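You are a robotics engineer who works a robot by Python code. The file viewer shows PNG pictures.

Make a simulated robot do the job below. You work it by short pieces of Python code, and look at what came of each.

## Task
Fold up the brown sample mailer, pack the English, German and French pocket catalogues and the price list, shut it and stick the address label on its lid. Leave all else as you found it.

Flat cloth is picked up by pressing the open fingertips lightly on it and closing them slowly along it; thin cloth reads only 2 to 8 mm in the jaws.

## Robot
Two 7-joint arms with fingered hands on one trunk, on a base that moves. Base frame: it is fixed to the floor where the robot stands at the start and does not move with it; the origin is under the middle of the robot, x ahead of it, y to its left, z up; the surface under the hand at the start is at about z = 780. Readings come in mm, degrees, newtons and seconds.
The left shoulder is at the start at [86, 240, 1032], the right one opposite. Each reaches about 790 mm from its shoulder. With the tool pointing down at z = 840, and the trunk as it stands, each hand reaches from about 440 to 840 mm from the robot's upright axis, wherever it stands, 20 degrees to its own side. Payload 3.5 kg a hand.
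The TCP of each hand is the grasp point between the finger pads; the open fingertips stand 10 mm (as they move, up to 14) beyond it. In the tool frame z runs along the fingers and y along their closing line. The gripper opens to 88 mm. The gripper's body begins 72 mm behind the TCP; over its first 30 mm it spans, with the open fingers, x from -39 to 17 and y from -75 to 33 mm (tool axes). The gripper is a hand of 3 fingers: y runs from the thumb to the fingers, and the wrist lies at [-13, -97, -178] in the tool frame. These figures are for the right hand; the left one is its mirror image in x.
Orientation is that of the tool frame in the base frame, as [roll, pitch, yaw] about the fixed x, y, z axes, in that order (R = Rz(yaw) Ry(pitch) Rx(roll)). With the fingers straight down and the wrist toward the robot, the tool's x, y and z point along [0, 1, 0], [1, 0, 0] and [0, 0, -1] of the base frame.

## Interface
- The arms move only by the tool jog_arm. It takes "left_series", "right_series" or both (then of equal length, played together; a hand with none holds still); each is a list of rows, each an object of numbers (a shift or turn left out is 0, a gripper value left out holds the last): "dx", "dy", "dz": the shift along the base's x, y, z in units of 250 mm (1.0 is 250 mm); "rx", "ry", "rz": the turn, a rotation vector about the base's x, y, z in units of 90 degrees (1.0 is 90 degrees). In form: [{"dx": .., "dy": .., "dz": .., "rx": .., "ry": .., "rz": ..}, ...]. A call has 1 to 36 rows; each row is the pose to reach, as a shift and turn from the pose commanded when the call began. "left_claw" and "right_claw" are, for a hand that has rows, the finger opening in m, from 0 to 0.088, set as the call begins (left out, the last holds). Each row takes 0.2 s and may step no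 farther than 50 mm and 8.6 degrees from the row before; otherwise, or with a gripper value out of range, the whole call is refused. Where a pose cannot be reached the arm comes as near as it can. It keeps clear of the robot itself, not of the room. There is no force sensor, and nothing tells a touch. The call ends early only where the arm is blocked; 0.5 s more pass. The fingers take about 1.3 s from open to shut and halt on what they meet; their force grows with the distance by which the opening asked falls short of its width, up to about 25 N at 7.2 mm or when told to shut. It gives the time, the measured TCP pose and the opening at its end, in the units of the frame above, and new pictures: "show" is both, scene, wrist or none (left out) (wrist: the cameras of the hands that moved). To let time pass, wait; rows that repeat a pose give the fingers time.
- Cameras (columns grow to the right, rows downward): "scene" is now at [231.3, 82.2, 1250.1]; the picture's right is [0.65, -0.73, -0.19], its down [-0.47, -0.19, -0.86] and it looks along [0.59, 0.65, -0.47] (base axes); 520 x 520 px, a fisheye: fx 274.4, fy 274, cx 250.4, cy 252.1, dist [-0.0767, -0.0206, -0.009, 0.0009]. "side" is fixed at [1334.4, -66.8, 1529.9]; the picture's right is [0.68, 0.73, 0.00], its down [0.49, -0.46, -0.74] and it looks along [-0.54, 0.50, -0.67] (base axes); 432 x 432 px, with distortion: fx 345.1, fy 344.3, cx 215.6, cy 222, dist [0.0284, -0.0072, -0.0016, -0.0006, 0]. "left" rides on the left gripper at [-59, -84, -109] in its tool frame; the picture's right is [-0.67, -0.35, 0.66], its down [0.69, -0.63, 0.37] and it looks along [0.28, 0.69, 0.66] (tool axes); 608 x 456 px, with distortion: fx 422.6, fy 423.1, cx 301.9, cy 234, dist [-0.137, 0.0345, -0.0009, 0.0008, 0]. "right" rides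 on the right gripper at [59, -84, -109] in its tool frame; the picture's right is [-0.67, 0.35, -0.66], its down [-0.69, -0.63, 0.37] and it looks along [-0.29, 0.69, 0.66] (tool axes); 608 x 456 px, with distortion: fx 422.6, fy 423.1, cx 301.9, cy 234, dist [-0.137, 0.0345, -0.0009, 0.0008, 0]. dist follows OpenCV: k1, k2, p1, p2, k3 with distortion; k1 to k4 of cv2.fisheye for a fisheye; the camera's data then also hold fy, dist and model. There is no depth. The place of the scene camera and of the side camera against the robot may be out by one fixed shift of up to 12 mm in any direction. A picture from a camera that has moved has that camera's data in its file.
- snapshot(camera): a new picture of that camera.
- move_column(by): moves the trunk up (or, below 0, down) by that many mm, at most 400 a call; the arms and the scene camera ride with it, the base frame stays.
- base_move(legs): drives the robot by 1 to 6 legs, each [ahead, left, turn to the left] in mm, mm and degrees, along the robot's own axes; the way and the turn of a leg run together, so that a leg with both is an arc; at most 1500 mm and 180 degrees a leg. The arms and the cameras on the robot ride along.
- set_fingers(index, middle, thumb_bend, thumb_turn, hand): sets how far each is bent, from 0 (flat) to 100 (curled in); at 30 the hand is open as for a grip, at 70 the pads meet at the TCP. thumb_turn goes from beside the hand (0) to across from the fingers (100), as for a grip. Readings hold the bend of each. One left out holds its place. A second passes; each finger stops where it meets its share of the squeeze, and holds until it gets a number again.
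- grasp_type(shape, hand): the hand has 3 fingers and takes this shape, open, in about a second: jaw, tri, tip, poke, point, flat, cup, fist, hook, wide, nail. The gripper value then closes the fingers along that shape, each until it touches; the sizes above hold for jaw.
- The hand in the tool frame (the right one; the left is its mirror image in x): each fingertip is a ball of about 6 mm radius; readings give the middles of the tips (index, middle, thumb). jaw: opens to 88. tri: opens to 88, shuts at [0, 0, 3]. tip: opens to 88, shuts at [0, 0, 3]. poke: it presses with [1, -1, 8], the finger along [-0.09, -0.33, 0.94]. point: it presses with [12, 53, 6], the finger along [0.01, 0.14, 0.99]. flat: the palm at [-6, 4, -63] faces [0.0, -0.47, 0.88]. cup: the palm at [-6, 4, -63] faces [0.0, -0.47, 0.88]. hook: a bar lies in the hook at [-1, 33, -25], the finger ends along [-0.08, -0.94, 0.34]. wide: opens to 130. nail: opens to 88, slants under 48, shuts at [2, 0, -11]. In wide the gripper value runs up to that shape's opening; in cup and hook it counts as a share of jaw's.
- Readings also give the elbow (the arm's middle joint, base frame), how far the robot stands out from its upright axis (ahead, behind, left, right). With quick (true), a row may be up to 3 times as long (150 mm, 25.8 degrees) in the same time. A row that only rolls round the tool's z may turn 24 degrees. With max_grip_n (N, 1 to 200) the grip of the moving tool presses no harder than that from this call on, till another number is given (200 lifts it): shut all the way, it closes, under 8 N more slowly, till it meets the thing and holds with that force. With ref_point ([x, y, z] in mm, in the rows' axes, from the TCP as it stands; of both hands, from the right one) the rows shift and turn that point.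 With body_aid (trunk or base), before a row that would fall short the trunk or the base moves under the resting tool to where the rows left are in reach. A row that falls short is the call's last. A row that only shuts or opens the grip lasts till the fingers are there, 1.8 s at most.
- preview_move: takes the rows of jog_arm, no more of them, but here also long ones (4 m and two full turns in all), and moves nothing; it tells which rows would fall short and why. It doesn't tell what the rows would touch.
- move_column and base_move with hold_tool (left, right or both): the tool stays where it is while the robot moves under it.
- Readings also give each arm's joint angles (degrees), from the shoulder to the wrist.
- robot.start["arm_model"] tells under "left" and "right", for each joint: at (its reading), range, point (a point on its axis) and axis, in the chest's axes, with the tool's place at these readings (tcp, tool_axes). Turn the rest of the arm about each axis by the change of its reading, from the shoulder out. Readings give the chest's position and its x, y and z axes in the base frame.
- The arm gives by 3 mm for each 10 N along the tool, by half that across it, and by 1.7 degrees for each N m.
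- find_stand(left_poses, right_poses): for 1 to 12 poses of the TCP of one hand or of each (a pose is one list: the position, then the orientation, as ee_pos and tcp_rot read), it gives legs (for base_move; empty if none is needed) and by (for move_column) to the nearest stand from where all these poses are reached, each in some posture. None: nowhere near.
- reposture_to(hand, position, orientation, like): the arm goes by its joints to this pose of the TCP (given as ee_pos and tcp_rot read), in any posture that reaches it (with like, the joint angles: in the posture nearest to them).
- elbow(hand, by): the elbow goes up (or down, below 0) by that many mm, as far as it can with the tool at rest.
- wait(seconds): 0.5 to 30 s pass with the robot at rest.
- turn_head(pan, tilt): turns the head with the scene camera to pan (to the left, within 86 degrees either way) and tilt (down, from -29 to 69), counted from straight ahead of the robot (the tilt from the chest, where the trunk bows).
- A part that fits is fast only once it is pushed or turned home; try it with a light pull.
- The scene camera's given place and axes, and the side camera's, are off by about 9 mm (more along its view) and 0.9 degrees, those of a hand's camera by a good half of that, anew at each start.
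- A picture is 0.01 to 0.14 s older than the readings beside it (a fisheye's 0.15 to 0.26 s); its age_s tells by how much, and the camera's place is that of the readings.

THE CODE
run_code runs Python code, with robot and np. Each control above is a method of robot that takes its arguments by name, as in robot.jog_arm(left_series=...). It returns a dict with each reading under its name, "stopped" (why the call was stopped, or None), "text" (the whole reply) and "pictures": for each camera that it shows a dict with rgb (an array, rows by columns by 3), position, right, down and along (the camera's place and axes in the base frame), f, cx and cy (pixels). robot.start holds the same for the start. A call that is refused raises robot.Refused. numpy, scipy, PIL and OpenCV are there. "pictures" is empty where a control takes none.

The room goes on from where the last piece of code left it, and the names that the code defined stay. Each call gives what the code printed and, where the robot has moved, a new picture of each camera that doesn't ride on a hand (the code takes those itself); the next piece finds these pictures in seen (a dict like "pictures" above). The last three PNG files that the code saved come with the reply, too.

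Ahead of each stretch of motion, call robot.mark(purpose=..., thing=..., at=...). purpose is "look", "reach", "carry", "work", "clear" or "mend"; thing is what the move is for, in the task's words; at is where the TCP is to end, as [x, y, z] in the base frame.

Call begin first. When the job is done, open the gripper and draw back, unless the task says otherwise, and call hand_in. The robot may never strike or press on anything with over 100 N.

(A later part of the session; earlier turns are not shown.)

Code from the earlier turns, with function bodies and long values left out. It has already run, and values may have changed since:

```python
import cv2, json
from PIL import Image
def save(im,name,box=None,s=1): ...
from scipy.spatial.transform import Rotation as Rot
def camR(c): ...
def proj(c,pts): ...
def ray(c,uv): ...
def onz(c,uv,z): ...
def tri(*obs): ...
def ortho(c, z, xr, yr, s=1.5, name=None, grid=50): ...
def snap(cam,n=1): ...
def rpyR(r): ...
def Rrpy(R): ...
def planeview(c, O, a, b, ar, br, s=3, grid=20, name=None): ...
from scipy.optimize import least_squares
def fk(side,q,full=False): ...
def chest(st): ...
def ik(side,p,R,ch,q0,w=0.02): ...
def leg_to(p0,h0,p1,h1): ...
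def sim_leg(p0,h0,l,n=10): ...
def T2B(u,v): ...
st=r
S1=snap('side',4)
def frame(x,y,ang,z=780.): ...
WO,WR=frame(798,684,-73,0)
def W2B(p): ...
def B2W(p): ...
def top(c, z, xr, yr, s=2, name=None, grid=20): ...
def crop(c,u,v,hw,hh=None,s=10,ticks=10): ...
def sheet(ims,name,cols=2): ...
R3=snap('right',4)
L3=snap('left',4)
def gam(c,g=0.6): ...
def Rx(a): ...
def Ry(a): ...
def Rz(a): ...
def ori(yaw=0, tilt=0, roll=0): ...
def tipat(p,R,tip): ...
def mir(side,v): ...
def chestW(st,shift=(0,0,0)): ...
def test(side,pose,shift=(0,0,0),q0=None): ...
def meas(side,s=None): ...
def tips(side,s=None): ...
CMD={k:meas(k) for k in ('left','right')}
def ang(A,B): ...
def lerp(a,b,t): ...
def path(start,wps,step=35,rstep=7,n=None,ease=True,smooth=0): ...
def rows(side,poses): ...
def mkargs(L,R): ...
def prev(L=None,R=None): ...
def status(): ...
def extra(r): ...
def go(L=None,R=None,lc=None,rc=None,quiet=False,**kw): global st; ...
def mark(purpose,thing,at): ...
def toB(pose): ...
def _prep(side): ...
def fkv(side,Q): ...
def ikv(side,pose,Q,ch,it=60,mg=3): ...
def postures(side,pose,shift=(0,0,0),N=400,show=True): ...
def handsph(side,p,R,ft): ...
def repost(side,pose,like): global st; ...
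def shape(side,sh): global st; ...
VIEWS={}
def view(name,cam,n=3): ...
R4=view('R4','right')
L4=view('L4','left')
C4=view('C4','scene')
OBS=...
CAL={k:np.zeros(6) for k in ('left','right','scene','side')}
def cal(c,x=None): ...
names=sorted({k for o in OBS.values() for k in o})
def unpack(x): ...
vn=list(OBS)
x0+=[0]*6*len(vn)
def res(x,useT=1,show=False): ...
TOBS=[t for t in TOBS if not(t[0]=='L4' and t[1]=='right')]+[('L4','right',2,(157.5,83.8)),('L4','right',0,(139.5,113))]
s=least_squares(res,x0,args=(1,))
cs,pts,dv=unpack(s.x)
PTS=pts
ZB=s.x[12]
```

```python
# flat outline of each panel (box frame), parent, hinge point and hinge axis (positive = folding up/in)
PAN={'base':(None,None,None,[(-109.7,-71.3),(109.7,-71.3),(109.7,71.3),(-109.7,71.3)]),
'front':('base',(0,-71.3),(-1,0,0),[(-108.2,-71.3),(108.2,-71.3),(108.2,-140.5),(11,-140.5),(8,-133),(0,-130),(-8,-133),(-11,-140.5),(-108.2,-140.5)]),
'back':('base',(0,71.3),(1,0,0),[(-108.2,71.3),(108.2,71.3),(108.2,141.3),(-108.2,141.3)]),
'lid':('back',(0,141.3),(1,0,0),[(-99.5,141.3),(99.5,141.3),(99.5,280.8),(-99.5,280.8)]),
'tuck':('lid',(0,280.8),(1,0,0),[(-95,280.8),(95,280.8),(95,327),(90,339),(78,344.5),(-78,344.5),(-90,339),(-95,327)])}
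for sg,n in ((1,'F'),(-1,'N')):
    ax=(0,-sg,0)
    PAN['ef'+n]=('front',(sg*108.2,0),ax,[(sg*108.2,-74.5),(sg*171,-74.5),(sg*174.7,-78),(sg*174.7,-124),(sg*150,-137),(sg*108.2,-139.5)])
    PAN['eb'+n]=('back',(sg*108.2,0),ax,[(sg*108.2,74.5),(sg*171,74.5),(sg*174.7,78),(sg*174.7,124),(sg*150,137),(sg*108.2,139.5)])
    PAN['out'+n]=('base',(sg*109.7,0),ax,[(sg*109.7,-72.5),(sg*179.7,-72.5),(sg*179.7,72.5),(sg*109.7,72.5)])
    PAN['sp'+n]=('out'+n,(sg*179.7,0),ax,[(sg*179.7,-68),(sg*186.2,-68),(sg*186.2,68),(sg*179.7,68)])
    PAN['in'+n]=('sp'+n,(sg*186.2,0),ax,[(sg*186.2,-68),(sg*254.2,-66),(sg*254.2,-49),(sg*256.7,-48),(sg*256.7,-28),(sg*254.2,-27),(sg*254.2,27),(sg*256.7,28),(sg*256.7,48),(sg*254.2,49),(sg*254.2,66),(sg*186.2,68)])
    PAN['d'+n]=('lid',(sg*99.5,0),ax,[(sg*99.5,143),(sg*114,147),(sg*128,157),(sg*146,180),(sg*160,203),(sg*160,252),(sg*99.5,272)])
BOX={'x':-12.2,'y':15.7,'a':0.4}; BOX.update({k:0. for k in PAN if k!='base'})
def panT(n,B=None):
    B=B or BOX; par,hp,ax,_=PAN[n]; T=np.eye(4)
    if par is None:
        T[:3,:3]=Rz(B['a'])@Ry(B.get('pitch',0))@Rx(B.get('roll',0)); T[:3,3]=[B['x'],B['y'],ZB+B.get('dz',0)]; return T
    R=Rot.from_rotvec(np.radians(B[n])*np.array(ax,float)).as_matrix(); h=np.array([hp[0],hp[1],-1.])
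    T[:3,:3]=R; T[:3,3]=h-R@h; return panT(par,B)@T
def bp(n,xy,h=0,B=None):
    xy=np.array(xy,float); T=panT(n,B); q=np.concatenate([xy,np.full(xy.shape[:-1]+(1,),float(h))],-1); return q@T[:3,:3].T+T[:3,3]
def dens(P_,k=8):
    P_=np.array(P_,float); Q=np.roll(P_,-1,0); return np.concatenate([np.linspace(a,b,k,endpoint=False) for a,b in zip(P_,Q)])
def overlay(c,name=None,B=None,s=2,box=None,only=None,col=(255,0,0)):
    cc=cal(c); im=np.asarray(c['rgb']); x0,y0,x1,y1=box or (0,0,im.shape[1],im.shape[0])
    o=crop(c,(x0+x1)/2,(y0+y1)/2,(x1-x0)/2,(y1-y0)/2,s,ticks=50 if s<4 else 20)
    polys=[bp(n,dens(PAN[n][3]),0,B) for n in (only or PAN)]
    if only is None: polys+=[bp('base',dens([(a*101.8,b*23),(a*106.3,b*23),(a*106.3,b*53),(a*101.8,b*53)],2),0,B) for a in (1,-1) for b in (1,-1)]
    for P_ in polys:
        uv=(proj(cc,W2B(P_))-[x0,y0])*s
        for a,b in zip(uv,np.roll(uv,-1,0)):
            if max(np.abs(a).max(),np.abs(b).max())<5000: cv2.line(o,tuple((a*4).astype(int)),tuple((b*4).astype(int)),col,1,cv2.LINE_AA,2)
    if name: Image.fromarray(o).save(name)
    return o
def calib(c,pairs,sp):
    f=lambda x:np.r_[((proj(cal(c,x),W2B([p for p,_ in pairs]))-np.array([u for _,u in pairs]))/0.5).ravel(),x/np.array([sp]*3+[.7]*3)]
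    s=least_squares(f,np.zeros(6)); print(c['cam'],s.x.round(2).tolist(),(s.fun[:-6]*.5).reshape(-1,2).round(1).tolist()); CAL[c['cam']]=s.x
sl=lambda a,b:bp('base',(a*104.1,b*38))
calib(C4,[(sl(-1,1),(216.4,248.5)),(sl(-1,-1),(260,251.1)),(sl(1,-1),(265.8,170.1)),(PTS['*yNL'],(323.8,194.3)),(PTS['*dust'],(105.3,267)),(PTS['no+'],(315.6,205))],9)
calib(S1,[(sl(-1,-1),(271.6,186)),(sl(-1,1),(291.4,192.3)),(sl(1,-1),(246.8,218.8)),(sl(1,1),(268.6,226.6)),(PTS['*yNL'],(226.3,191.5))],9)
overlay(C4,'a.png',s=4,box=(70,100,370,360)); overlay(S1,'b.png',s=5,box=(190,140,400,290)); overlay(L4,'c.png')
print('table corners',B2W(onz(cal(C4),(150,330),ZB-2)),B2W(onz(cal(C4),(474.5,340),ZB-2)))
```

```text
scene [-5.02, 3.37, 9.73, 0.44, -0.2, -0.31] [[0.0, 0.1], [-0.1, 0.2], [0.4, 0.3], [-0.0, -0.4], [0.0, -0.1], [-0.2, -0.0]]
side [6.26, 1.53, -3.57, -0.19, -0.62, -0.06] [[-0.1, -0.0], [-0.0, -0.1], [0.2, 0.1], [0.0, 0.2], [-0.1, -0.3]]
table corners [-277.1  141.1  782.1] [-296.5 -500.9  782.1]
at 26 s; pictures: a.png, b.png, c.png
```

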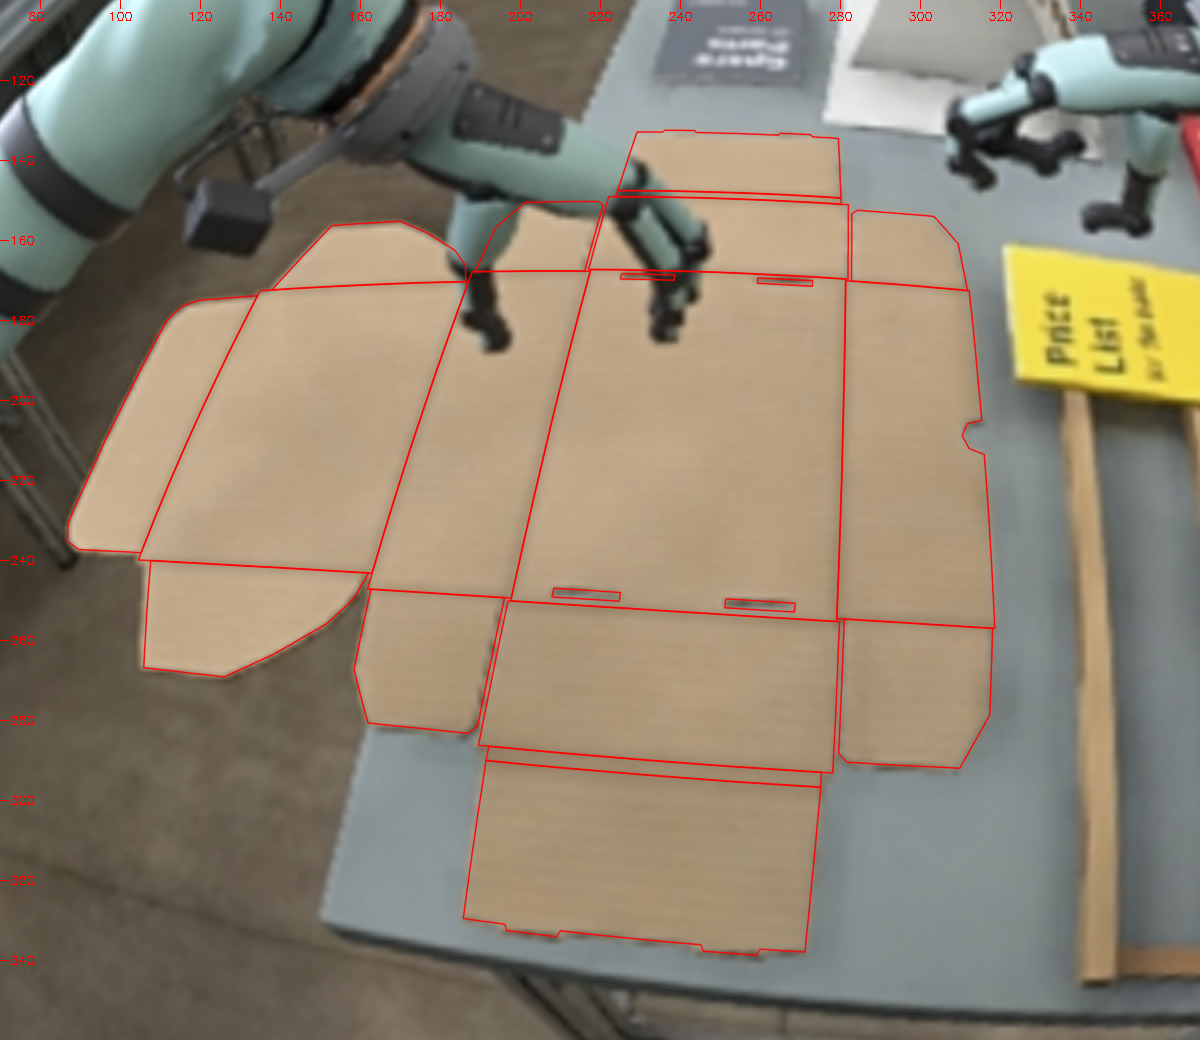

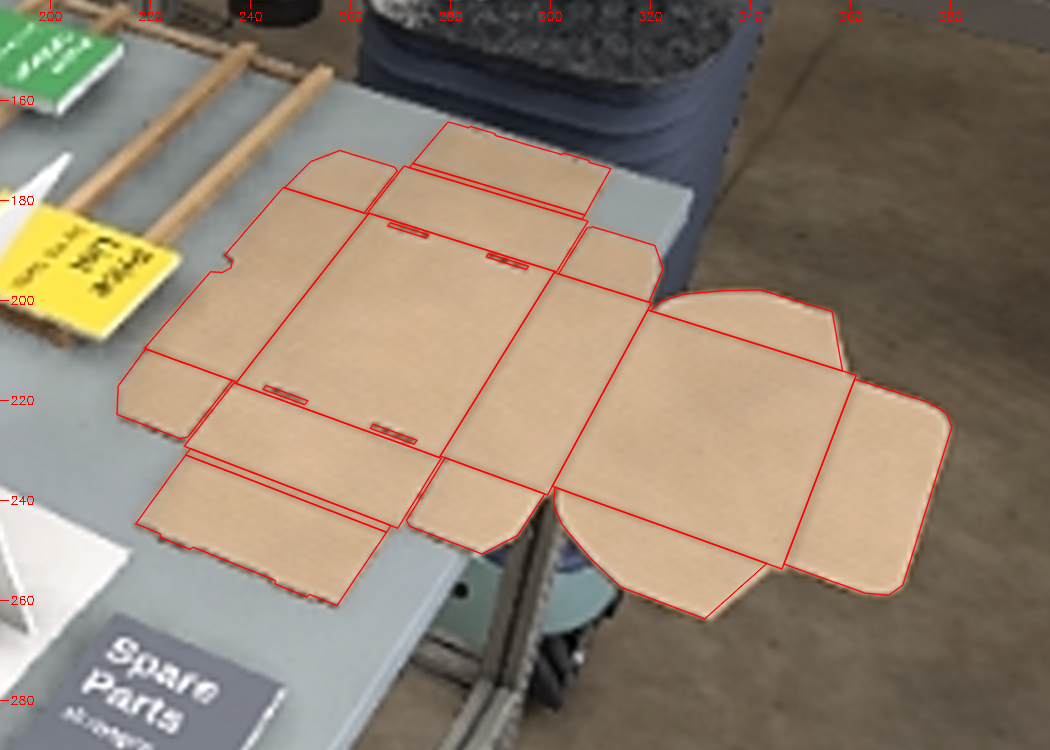

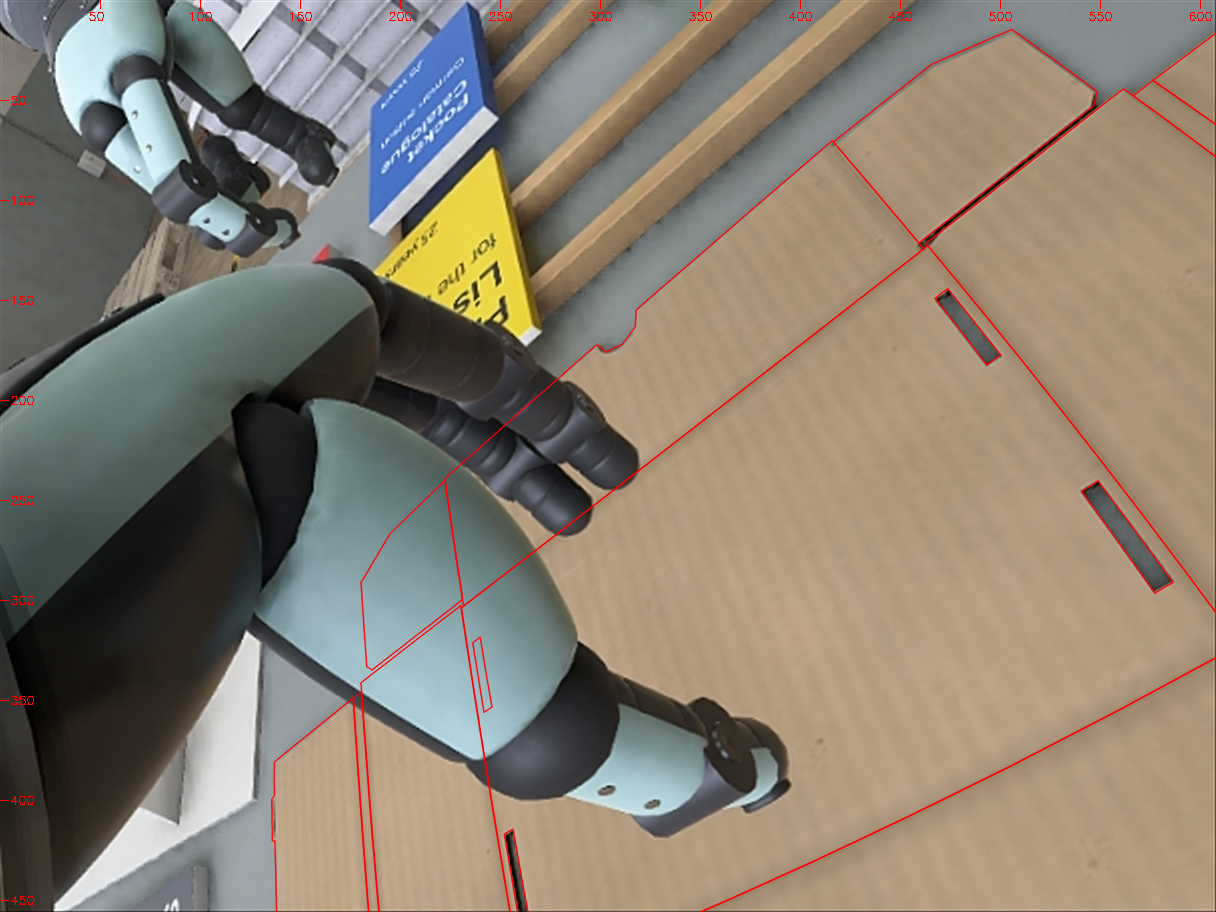

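```python
p,R=meas('right'); pB=W2B(p); RB=WR@R
def drawtips(im,side,ar,br,s):
    for t in st[side+'_fingertips']: cv2.circle(im,(int((t[1]-ar[0])*s),int((t[2]-br[0])*s)),int(6*s),(255,0,0),1)
    return im
a=drawtips(planeview(gam(cal(C4)),pB,RB[:,1],RB[:,2],(-70,70),(-110,20),5,10),'right',(-70,70),(-110,20),5)
b=drawtips(planeview(gam(cal(R4)),pB+RB[:,0]*7,RB[:,1],RB[:,2],(-70,70),(-110,20),5,10),'right',(-70,70),(-110,20),5)
c=drawtips(planeview(gam(cal(L4)),pB+RB[:,0]*1,RB[:,1],RB[:,2],(-70,70),(-110,20),5,10),'right',(-70,70),(-110,20),5)
sheet([a,b,c],'a.png',2)
def t2(side,*o):
    p,R=meas(side); q,e=tri(*[(cal(c),u) for c,u in o]); return (B2W(q)-p)@R,np.round(e,1)
print('thumb nail',t2('right',(R4,(256.5,355)),(L4,(166.5,88.8))))
print('index nail',t2('right',(R4,(321.5,247)),(L4,(146,120.5))))
print('thumb IP',t2('right',(R4,(258,398)),(L4,(157,68))))
print('left thumb nail (own view only)', (B2W(cal(L4)['position'])-meas('left')[0])@meas('left')[1], ray(cal(L4),(384,399))@WR@meas('left')[1])
```

```text
thumb nail (array([  2.6, -26. ,  -4.1]), array([1.1, 1.1]))
index nail (array([-0.4, 26.6, -4.3]), array([0.7, 0.7]))
thumb IP (array([  3.4, -42.6, -18. ]), array([1.3, 1.3]))
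left thumb nail (own view only) [ -52.3  -87.1 -109.1] [0.4 0.3 0.9]
at 26 s; pictures: a.png
```

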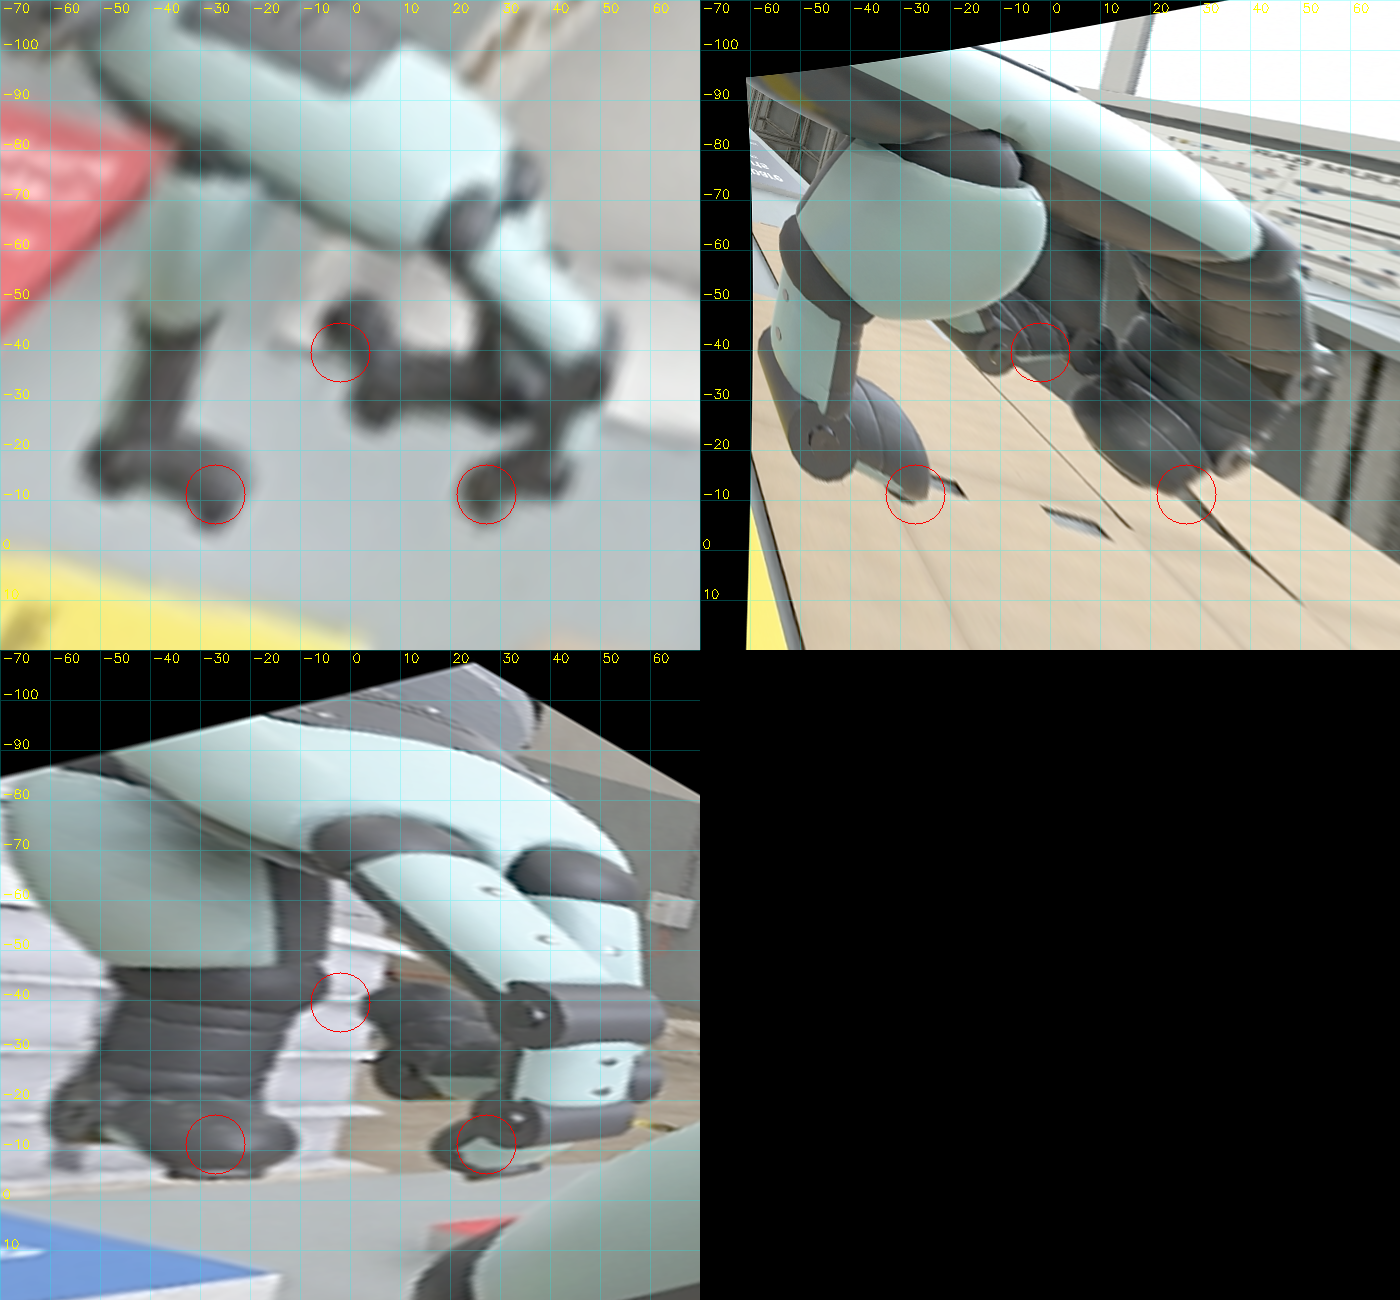

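```python
p,R=meas('left'); pB=W2B(p); RB=WR@R
a=drawtips(planeview(gam(cal(C4)),pB,RB[:,1],RB[:,2],(-70,70),(-110,20),5,10),'left',(-70,70),(-110,20),5)
b=drawtips(planeview(gam(cal(R4)),pB-RB[:,0]*12,RB[:,1],RB[:,2],(-70,70),(-110,20),5,10),'left',(-70,70),(-110,20),5)
c=drawtips(planeview(gam(cal(L4)),pB-RB[:,0]*7,RB[:,1],RB[:,2],(-70,70),(-110,20),5,10),'left',(-70,70),(-110,20),5)
s3=VIEWS['L3']['st']; p,R=meas('left',s3); pB=W2B(p); RB=WR@R
d=planeview(gam(cal(L3)),pB-RB[:,0]*7,RB[:,1],RB[:,2],(-70,70),(-110,20),5,10)
sheet([a,b,c,d],'a.png',2)
```

```text
at 26 s; pictures: a.png
```

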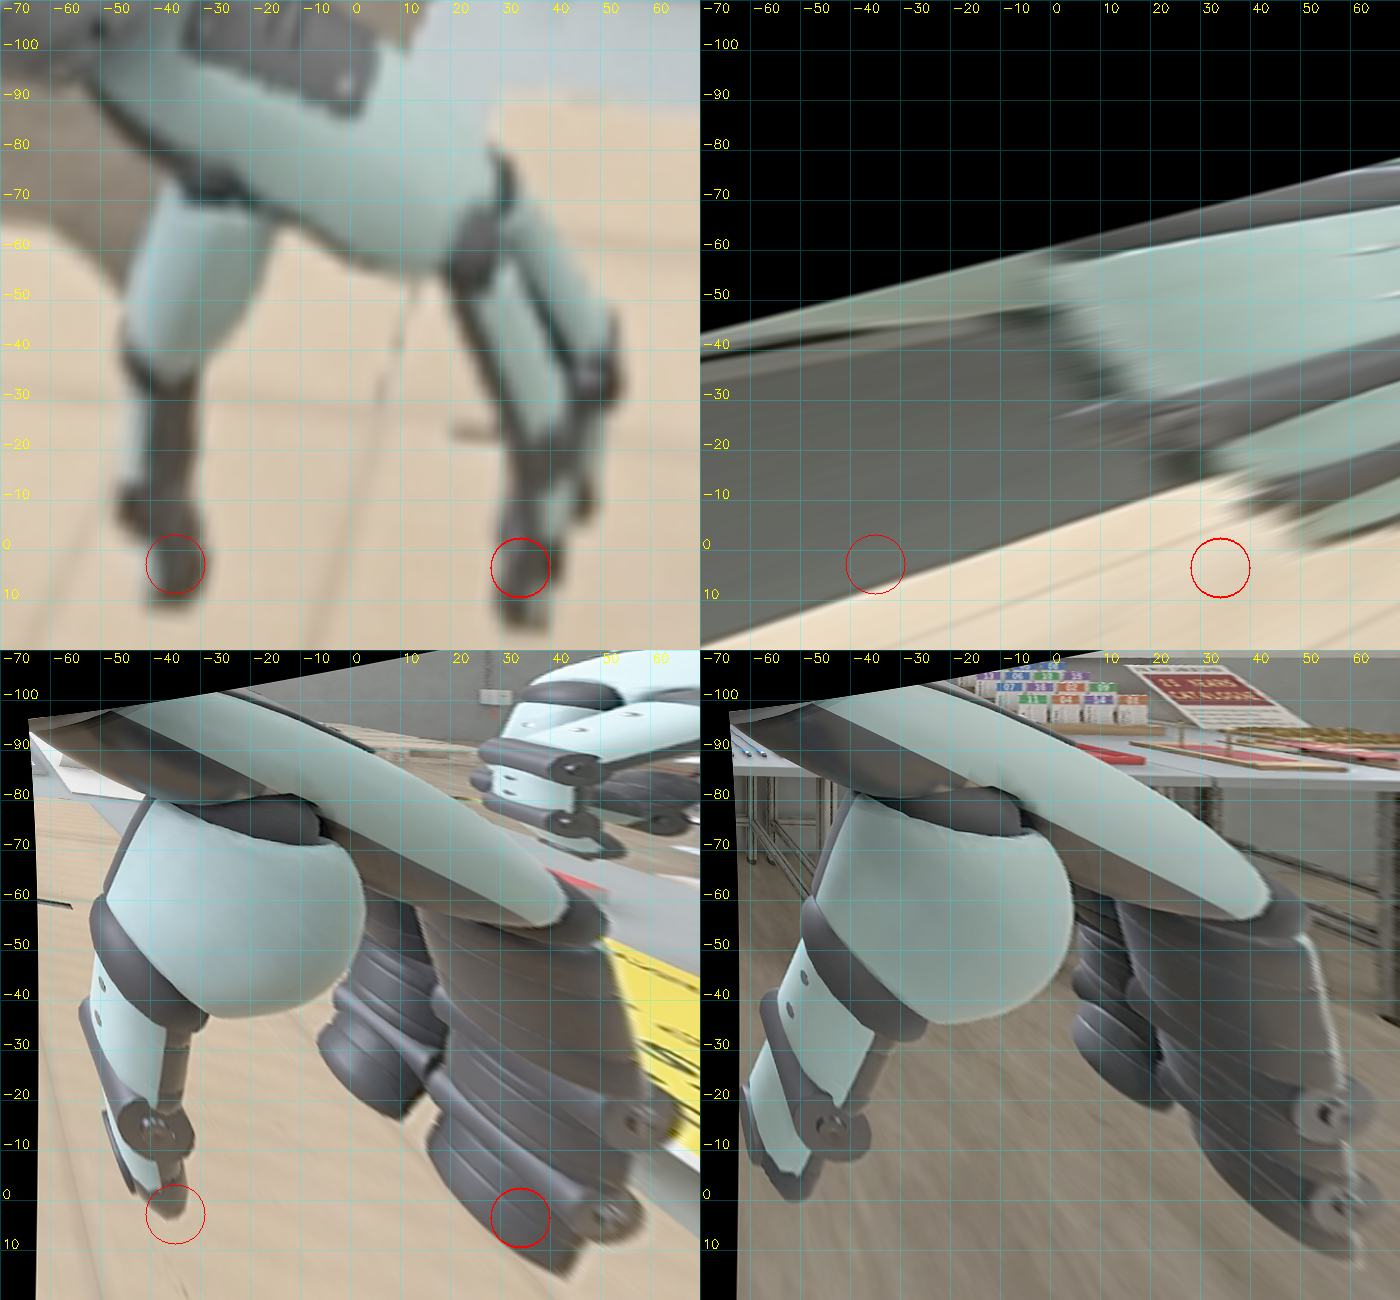

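```python
shape('right','jaw')
Lpin=(np.array([-62,36,790.5]),ori(-80))
mark('reach','base of the mailer',Lpin[0])
TH=np.array([0,-42.5,2.3])
Rh=tipat([5,-116,830],ori(90,10),TH)
go(L=path(CMD['left'],[([-62,36,802],ori(-80),25),(Lpin[0],Lpin[1],4)]),R=path(CMD['right'],[Rh],n=7),lc=66,rc=72)
```

```text
>> left joints allow a turn about the tool's z of: [90.0, -110.0]
  >> right joints allow a turn about the tool's z of: [180.0, -60.0]
left tcp [-62.4  35.8 792.2] off [-0.4 -0.2  1.7] ang 0.4 w 67.2 q [ 64.  46. -38. 100. 108. -86.  -3.] elbow [-262.  338.  906.]
    tips [[-59.5, -4.5, 787.7], [-46.7, -1.3, 789.1], [-68.9, 74.6, 788.7]] tool [[-4.2, 40.1, 4.7], [9.0, 39.2, 3.3], [0.3, -39.4, 3.3]] [40.0, 40.0, 39.0, 99.0]
right tcp [  3.9 -75.  841. ] off [-1.1 -0.5  1.4] ang 0.1 w 72.9 q [ 85.  44. -57.  76. 130. -71. -29.] elbow [-195. -394.  985.]
    tips [[-1.4, -34.3, 845.2], [12.6, -33.6, 845.4], [3.5, -116.2, 830.9]] tool [[5.4, 40.8, 3.0], [-8.6, 41.6, 2.9], [0.4, -42.3, 2.7]] [38.0, 37.0, 37.0, 98.0]
at 29 s; pictures: scene, side
```

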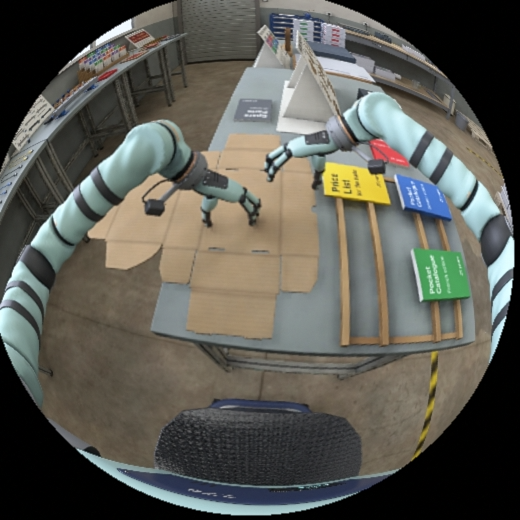

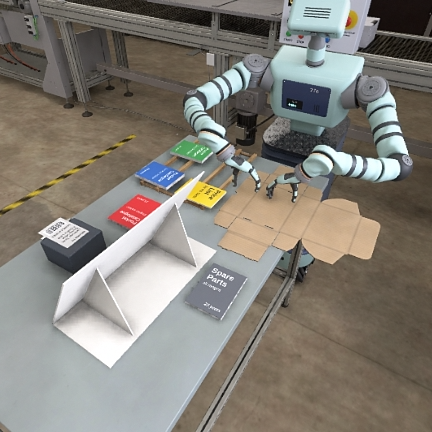

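```python
L5=view('L5','left'); R5=view('R5','right')
overlay(L5,'a.png'); overlay(R5,'b.png')
mark('work','base of the mailer',[-62,36,787.5])
go(L=[(np.array([-62,36,787.5]),ori(-80))])
```

```text
>> left joints allow a turn about the tool's z of: [90.0, -110.0]
left tcp [-62.4  35.5 791.8] off [-0.4 -0.5  4.3] ang 0.5 w 67.2 q [ 63.  46. -38.  99. 107. -86.  -3.] elbow [-261.  336.  904.]
    tips [[-59.4, -4.8, 787.5], [-46.6, -1.6, 788.8], [-69.7, 75.1, 789.0]] tool [[-4.2, 40.1, 4.7], [9.0, 39.2, 3.3], [-0.3, -40.3, 2.4]] [40.0, 41.0, 39.0, 99.0]
right tcp [  3.7 -75.1 840.9] off [-1.3 -0.5  1.3] ang 0.1 w 72.9 q [ 85.  44. -57.  76. 130. -71. -29.] elbow [-195. -394.  985.]
    tips [[-1.6, -34.4, 845.1], [12.4, -33.6, 845.3], [3.2, -116.2, 830.8]] tool [[5.4, 40.8, 3.0], [-8.6, 41.6, 2.9], [0.4, -42.3, 2.7]] [38.0, 37.0, 37.0, 98.0]
at 29 s; pictures: scene, side, a.png, b.png
```

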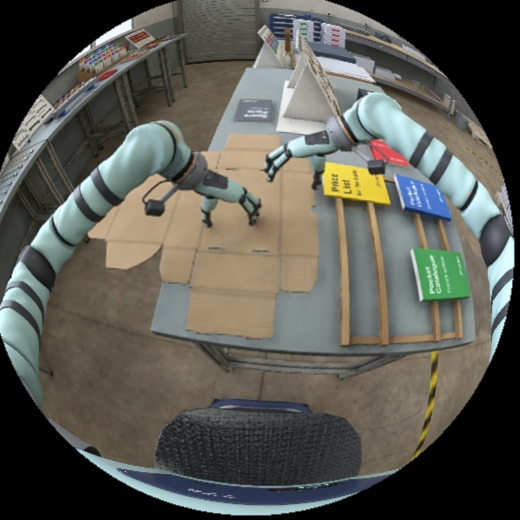

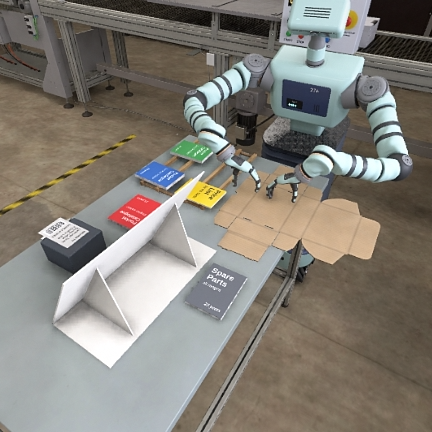

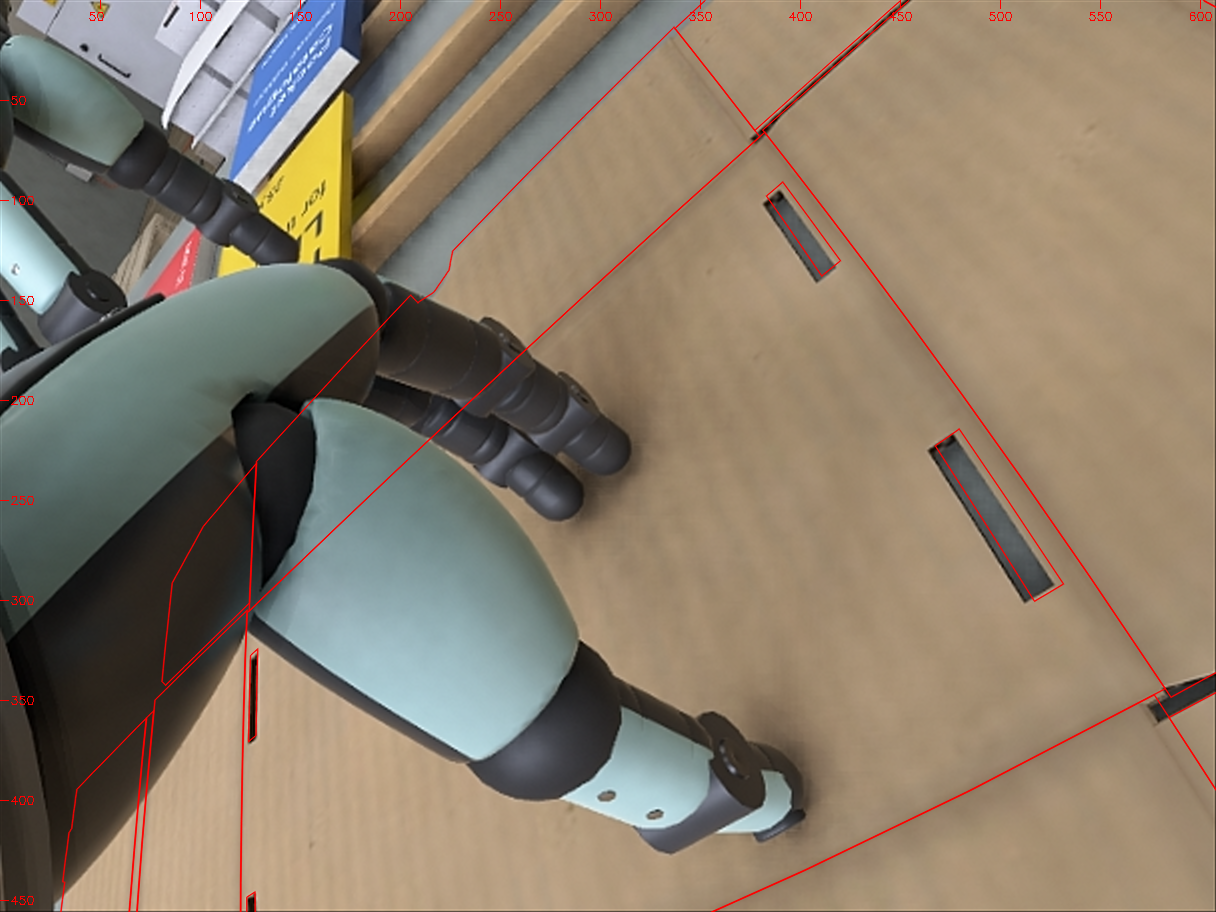

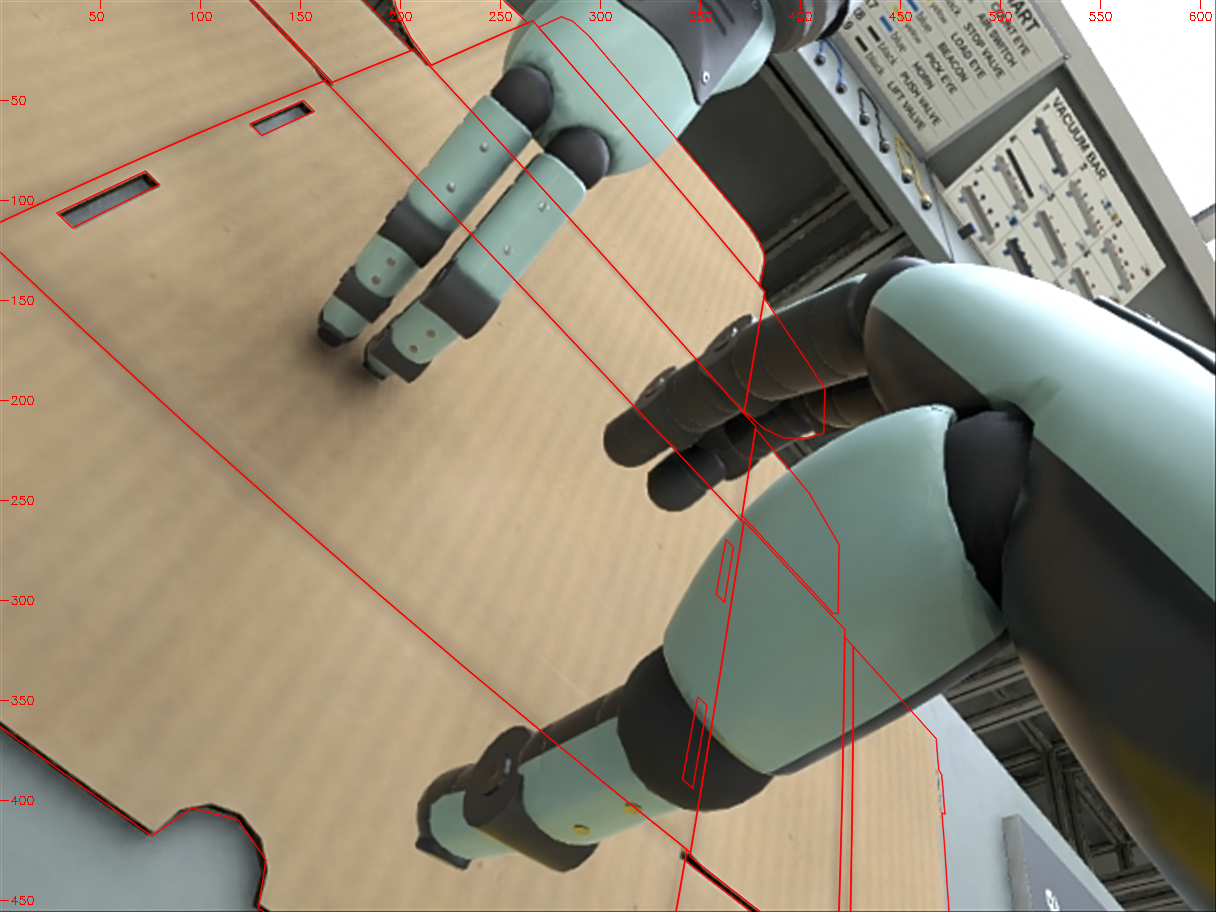

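```python
Lpin=(np.array([-100,58,788.]),ori(-80))
mark('carry','brown sample mailer',Lpin[0])
go(L=path(CMD['left'],[Lpin],n=5))
L6=view('L6','left'); R6=view('R6','right')
BOX['x']-=38; BOX['y']+=22
OBS['L5']={k:(a/2,b/2) for k,(a,b) in {'NF+-':(763,203),'NF--':(779,191),'NF-+':(835,266),'NF++':(817,282),'NB+-':(928,450),'NB--':(954,434),'NB-+':(1054,586),'NB++':(1025,602)}.items()}
OBS['R5']={k:(a/2,b/2) for k,(a,b) in {'NF--':(58,214),'NF-+':(147,172),'NF++':(160,186),'NF+-':(74,228),'NB--':(251,124),'NB-+':(305,102),'NB++':(314,112),'NB+-':(262,135),'no-':(151,833)}.items()}
vn=list(OBS); x1=np.r_[s.x,np.zeros(12)]
def res2(x):
    o=res(x,1); n=6*len(vn); o[-n:]*=np.tile([.6,.6,.6,.5,.5,.5],len(vn)); return np.r_[o,(x[12]-782.2)/0.3]
s2=least_squares(res2,x1); cs,pts,dv=unpack(s2.x); print({k:v.round(2).tolist() for k,v in cs.items()},'z',s2.x[12]); res(s2.x,1,True)
print({k:v.round(1).tolist() for k,v in pts.items()})
overlay(L6,'a.png'); overlay(R6,'b.png');
```

```text
>> left joints allow a turn about the tool's z of: [100.0, -110.0]
left tcp [-100.8   55.8  791.6] off [-0.8 -2.2  3.6] ang 0.6 w 53.4 q [ 57.  51. -35. 110. 107. -86.  -0.] elbow [-288.  369.  900.]
    tips [[-99.5, 21.3, 788.8], [-85.4, 22.3, 789.3], [-106.7, 84.3, 788.1]] tool [[-4.7, 34.2, 3.2], [9.3, 35.6, 2.7], [-0.9, -29.1, 3.2]] [45.0, 43.0, 47.0, 100.0]
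right tcp [  4.  -75.2 841. ] off [-1.  -0.6  1.4] ang 0.1 w 72.9 q [ 85.  44. -57.  76. 130. -71. -29.] elbow [-195. -394.  985.]
    tips [[-1.3, -34.5, 845.2], [12.7, -33.7, 845.4], [3.5, -116.3, 830.9]] tool [[5.4, 40.8, 3.0], [-8.6, 41.6, 2.9], [0.4, -42.3, 2.7]] [38.0, 37.0, 37.0, 98.0]
{'left': [-4.28, 6.83, -2.0, -0.26, 0.08, -0.14], 'right': [1.17, 4.07, -0.78, 0.52, 0.13, 0.22]} z 782.6314367326022
R3 0.7666054832203599 0.22504654499492246 [ 0.8 -0.2  0.7  0.   0.  -0.2]
R4 0.49057713656908675 0.18059659134740133 [-0.9  0.  -0.6  0.1 -0.1  0.1]
L4 0.9976543758849061 0.2578958128879289 [-0.3  0.1  0.3  0.   0.1 -0. ]
L3 0.008248024620570504 0.001993985640183382 [-0.3  0.2  0.2  0.1  0.  -0. ]
L5 0.807413010958669 0.27803297225488893 [ 0.5 -0.1 -0.6 -0.1 -0.1  0.1]
R5 0.6805652828043378 0.26079131650431214 [ 0.1  0.3 -0.1 -0.   0.1  0.1]
R4 right 2 [-2.6 -0.1]
R4 right 0 [-1.2 -0.3]
R4 left 0 [ 2.7 -2.3]
R4 left 1 [ 1.8 -3.5]
L4 left 0 [-1.4 -1. ]
L4 left 1 [-1.3 -0.9]
L4 left 2 [-1.1 -0.2]
R3 right 0 [ 0.8 -0.1]
R3 right 1 [-0.8  0.6]
R3 right 2 [ 3.  -1.6]
L3 left 0 [0.7 1.4]
L3 left 1 [0. 0.]
L3 left 2 [-1.4 -0.5]
L4 right 2 [ 1.3 -1. ]
L4 right 0 [-0.8 -1.3]
{'*bFL': [112.0, -332.4, 804.5], '*bNL': [8.1, -325.9, 805.5], '*dust': [-174.1, 267.2, 782.6], '*yNL': [16.0, -140.7, 800.8], '*yNR': [10.9, -287.0, 801.4], 'FB++': [94.4, 69.3, 782.6], 'FB+-': [94.8, 39.4, 782.6], 'FB-+': [90.0, 69.4, 782.6], 'FB--': [90.4, 39.6, 782.6], 'FF++': [95.2, -6.3, 782.6], 'FF+-': [95.1, -36.1, 782.6], 'FF-+': [90.6, -6.3, 782.6], 'FF--': [91.0, -36.4, 782.6], 'NB++': [-114.6, 67.5, 782.6], 'NB+-': [-114.3, 37.6, 782.6], 'NB-+': [-119.1, 67.5, 782.6], 'NB--': [-119.0, 37.9, 782.6], 'NF++': [-114.0, -8.4, 782.6], 'NF+-': [-113.8, -38.1, 782.6], 'NF-+': [-118.5, -8.4, 782.6], 'NF--':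 [-118.3, -38.2, 782.6], 'no+': [0.1, -125.4, 782.6], 'no-': [-21.8, -125.2, 782.6]}
at 31 s; pictures: scene, side, a.png, b.png
```

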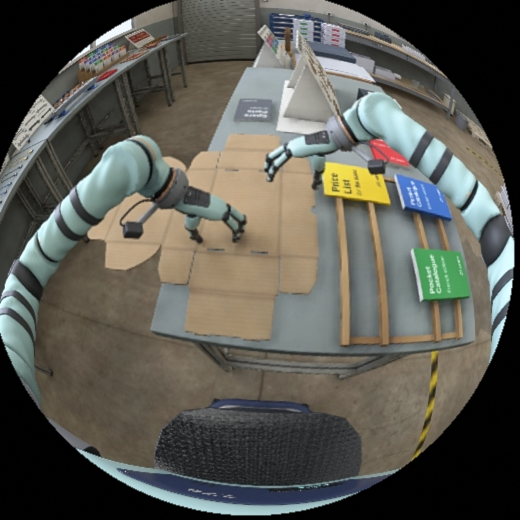

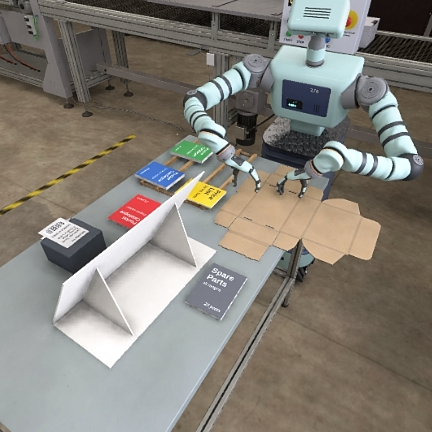

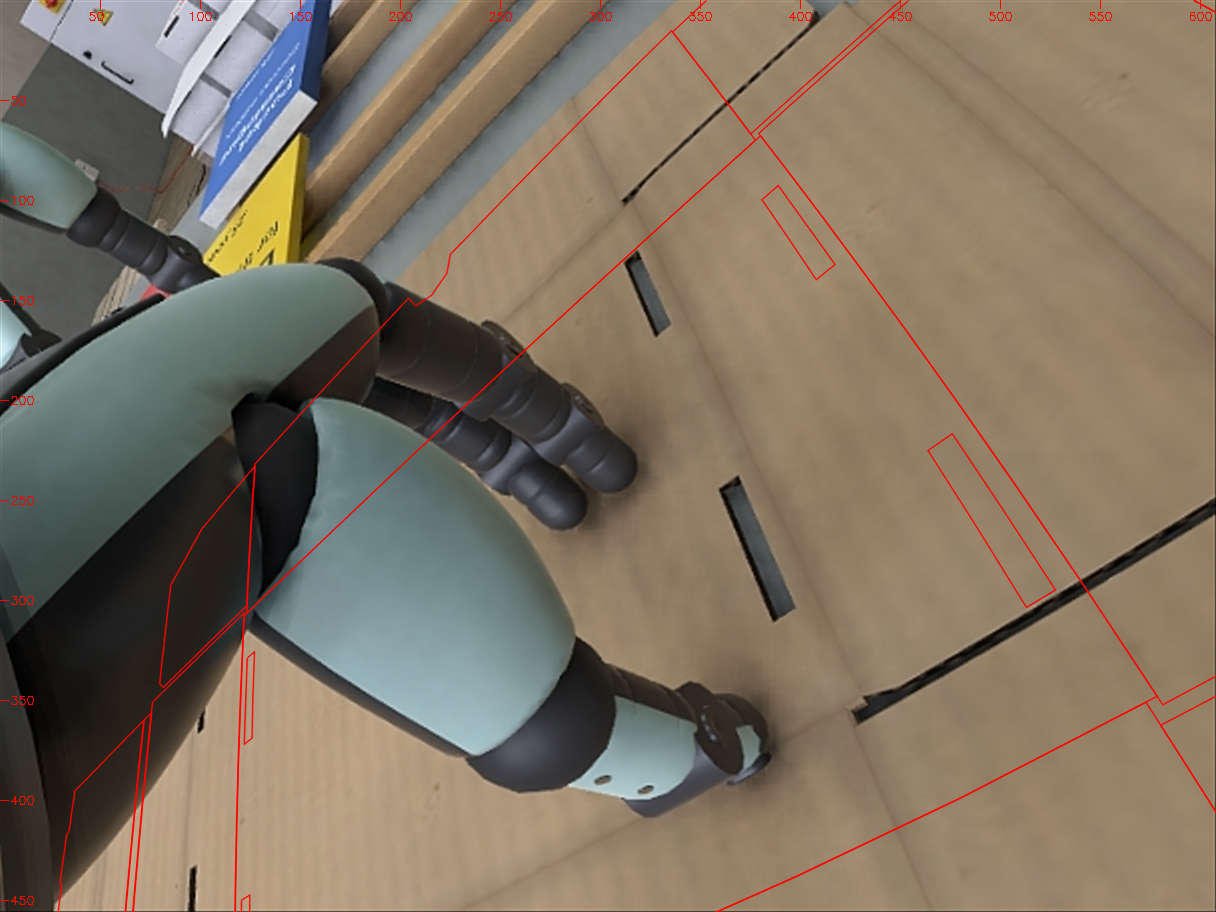

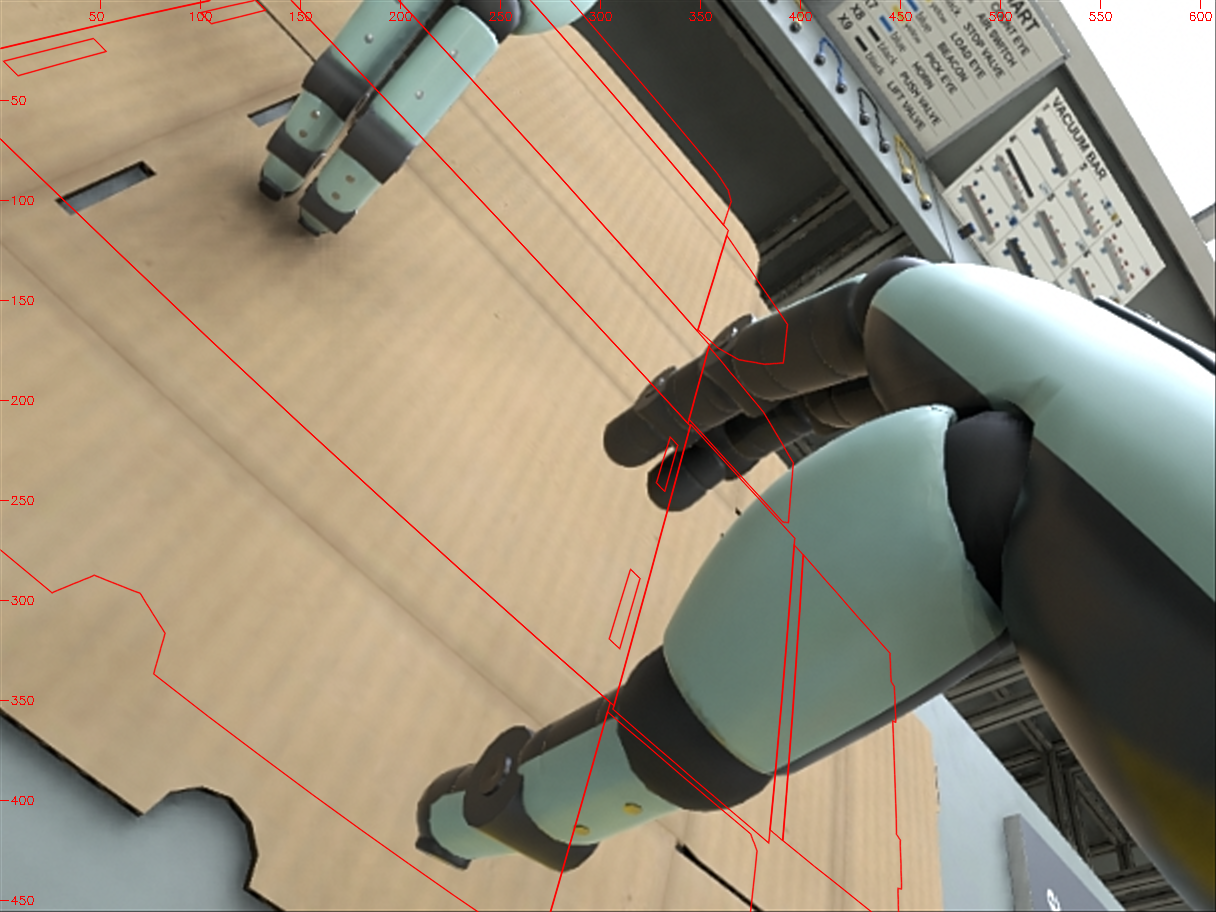

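```python
CAL.update({k:np.array(v) for k,v in cs.items()}); PTS=pts; ZB=782.4
BOX.update(x=-13.5,y=17.0,a=0.4)
mark('mend','base of the mailer',[-52,32,786.5])
go(L=path(CMD['left'],[([-100,56,800],ori(-80),10),([-52,32,800],ori(-62),18),([-52,32,786.5],ori(-62),6)]),lc=88)
L7=view('L7','left')
mark('carry','brown sample mailer',[-88,52,786.5])
go(L=path(CMD['left'],[([-88,52,786.5],ori(-62))],n=6))
L8=view('L8','left'); R8=view('R8','right')
overlay(L7,'a.png'); overlay(L8,'b.png'); overlay(R8,'c.png');
```

```text
>> left joints allow a turn about the tool's z of: [110.0, -100.0]
left tcp [-53.2  30.8 791.3] off [-1.2 -1.2  4.8] ang 0.7 w 79.9 q [ 62.  46. -39. 105.  92. -82.  18.] elbow [-271.  340.  902.]
    tips [[-35.0, -14.6, 789.0], [-21.3, -7.5, 789.1], [-76.3, 75.5, 790.2]] tool [[-5.4, 48.6, 2.9], [10.0, 48.8, 2.8], [0.8, -50.3, 0.5]] [31.0, 31.0, 35.0, 97.0]
right tcp [  3.5 -74.8 841.4] off [-1.5 -0.2  1.8] ang 0.1 w 72.9 q [ 85.  44. -57.  76. 130. -71. -29.] elbow [-195. -394.  985.]
    tips [[-1.8, -34.1, 845.6], [12.2, -33.3, 845.8], [3.0, -116.0, 831.3]] tool [[5.4, 40.8, 3.0], [-8.6, 41.6, 2.9], [0.4, -42.3, 2.7]] [38.0, 37.0, 37.0, 98.0]
  >> left joints allow a turn about the tool's z of: [110.0, -90.0]
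left tcp [-87.1  49.3 791.2] off [ 0.9 -2.7  4.7] ang 0.8 w 80.6 q [ 57.  52. -37. 114.  92. -80.  21.] elbow [-293.  372.  902.]
    tips [[-68.9, 3.9, 789.0], [-54.7, 7.7, 788.5], [-110.1, 94.0, 790.0]] tool [[-5.4, 48.6, 2.9], [8.9, 51.9, 3.5], [0.8, -50.3, 0.5]] [31.0, 29.0, 35.0, 97.0]
right tcp [  3.9 -75.  841. ] off [-1.1 -0.5  1.4] ang 0.1 w 72.9 q [ 85.  44. -57.  76. 130. -71. -29.] elbow [-195. -394.  985.]
    tips [[-1.4, -34.3, 845.2], [12.6, -33.6, 845.4], [3.5, -116.2, 830.9]] tool [[5.4, 40.8, 3.0], [-8.6, 41.6, 2.9], [0.4, -42.3, 2.7]] [38.0, 37.0, 37.0, 98.0]
at 36 s; pictures: scene, side, a.png, b.png, c.png
```

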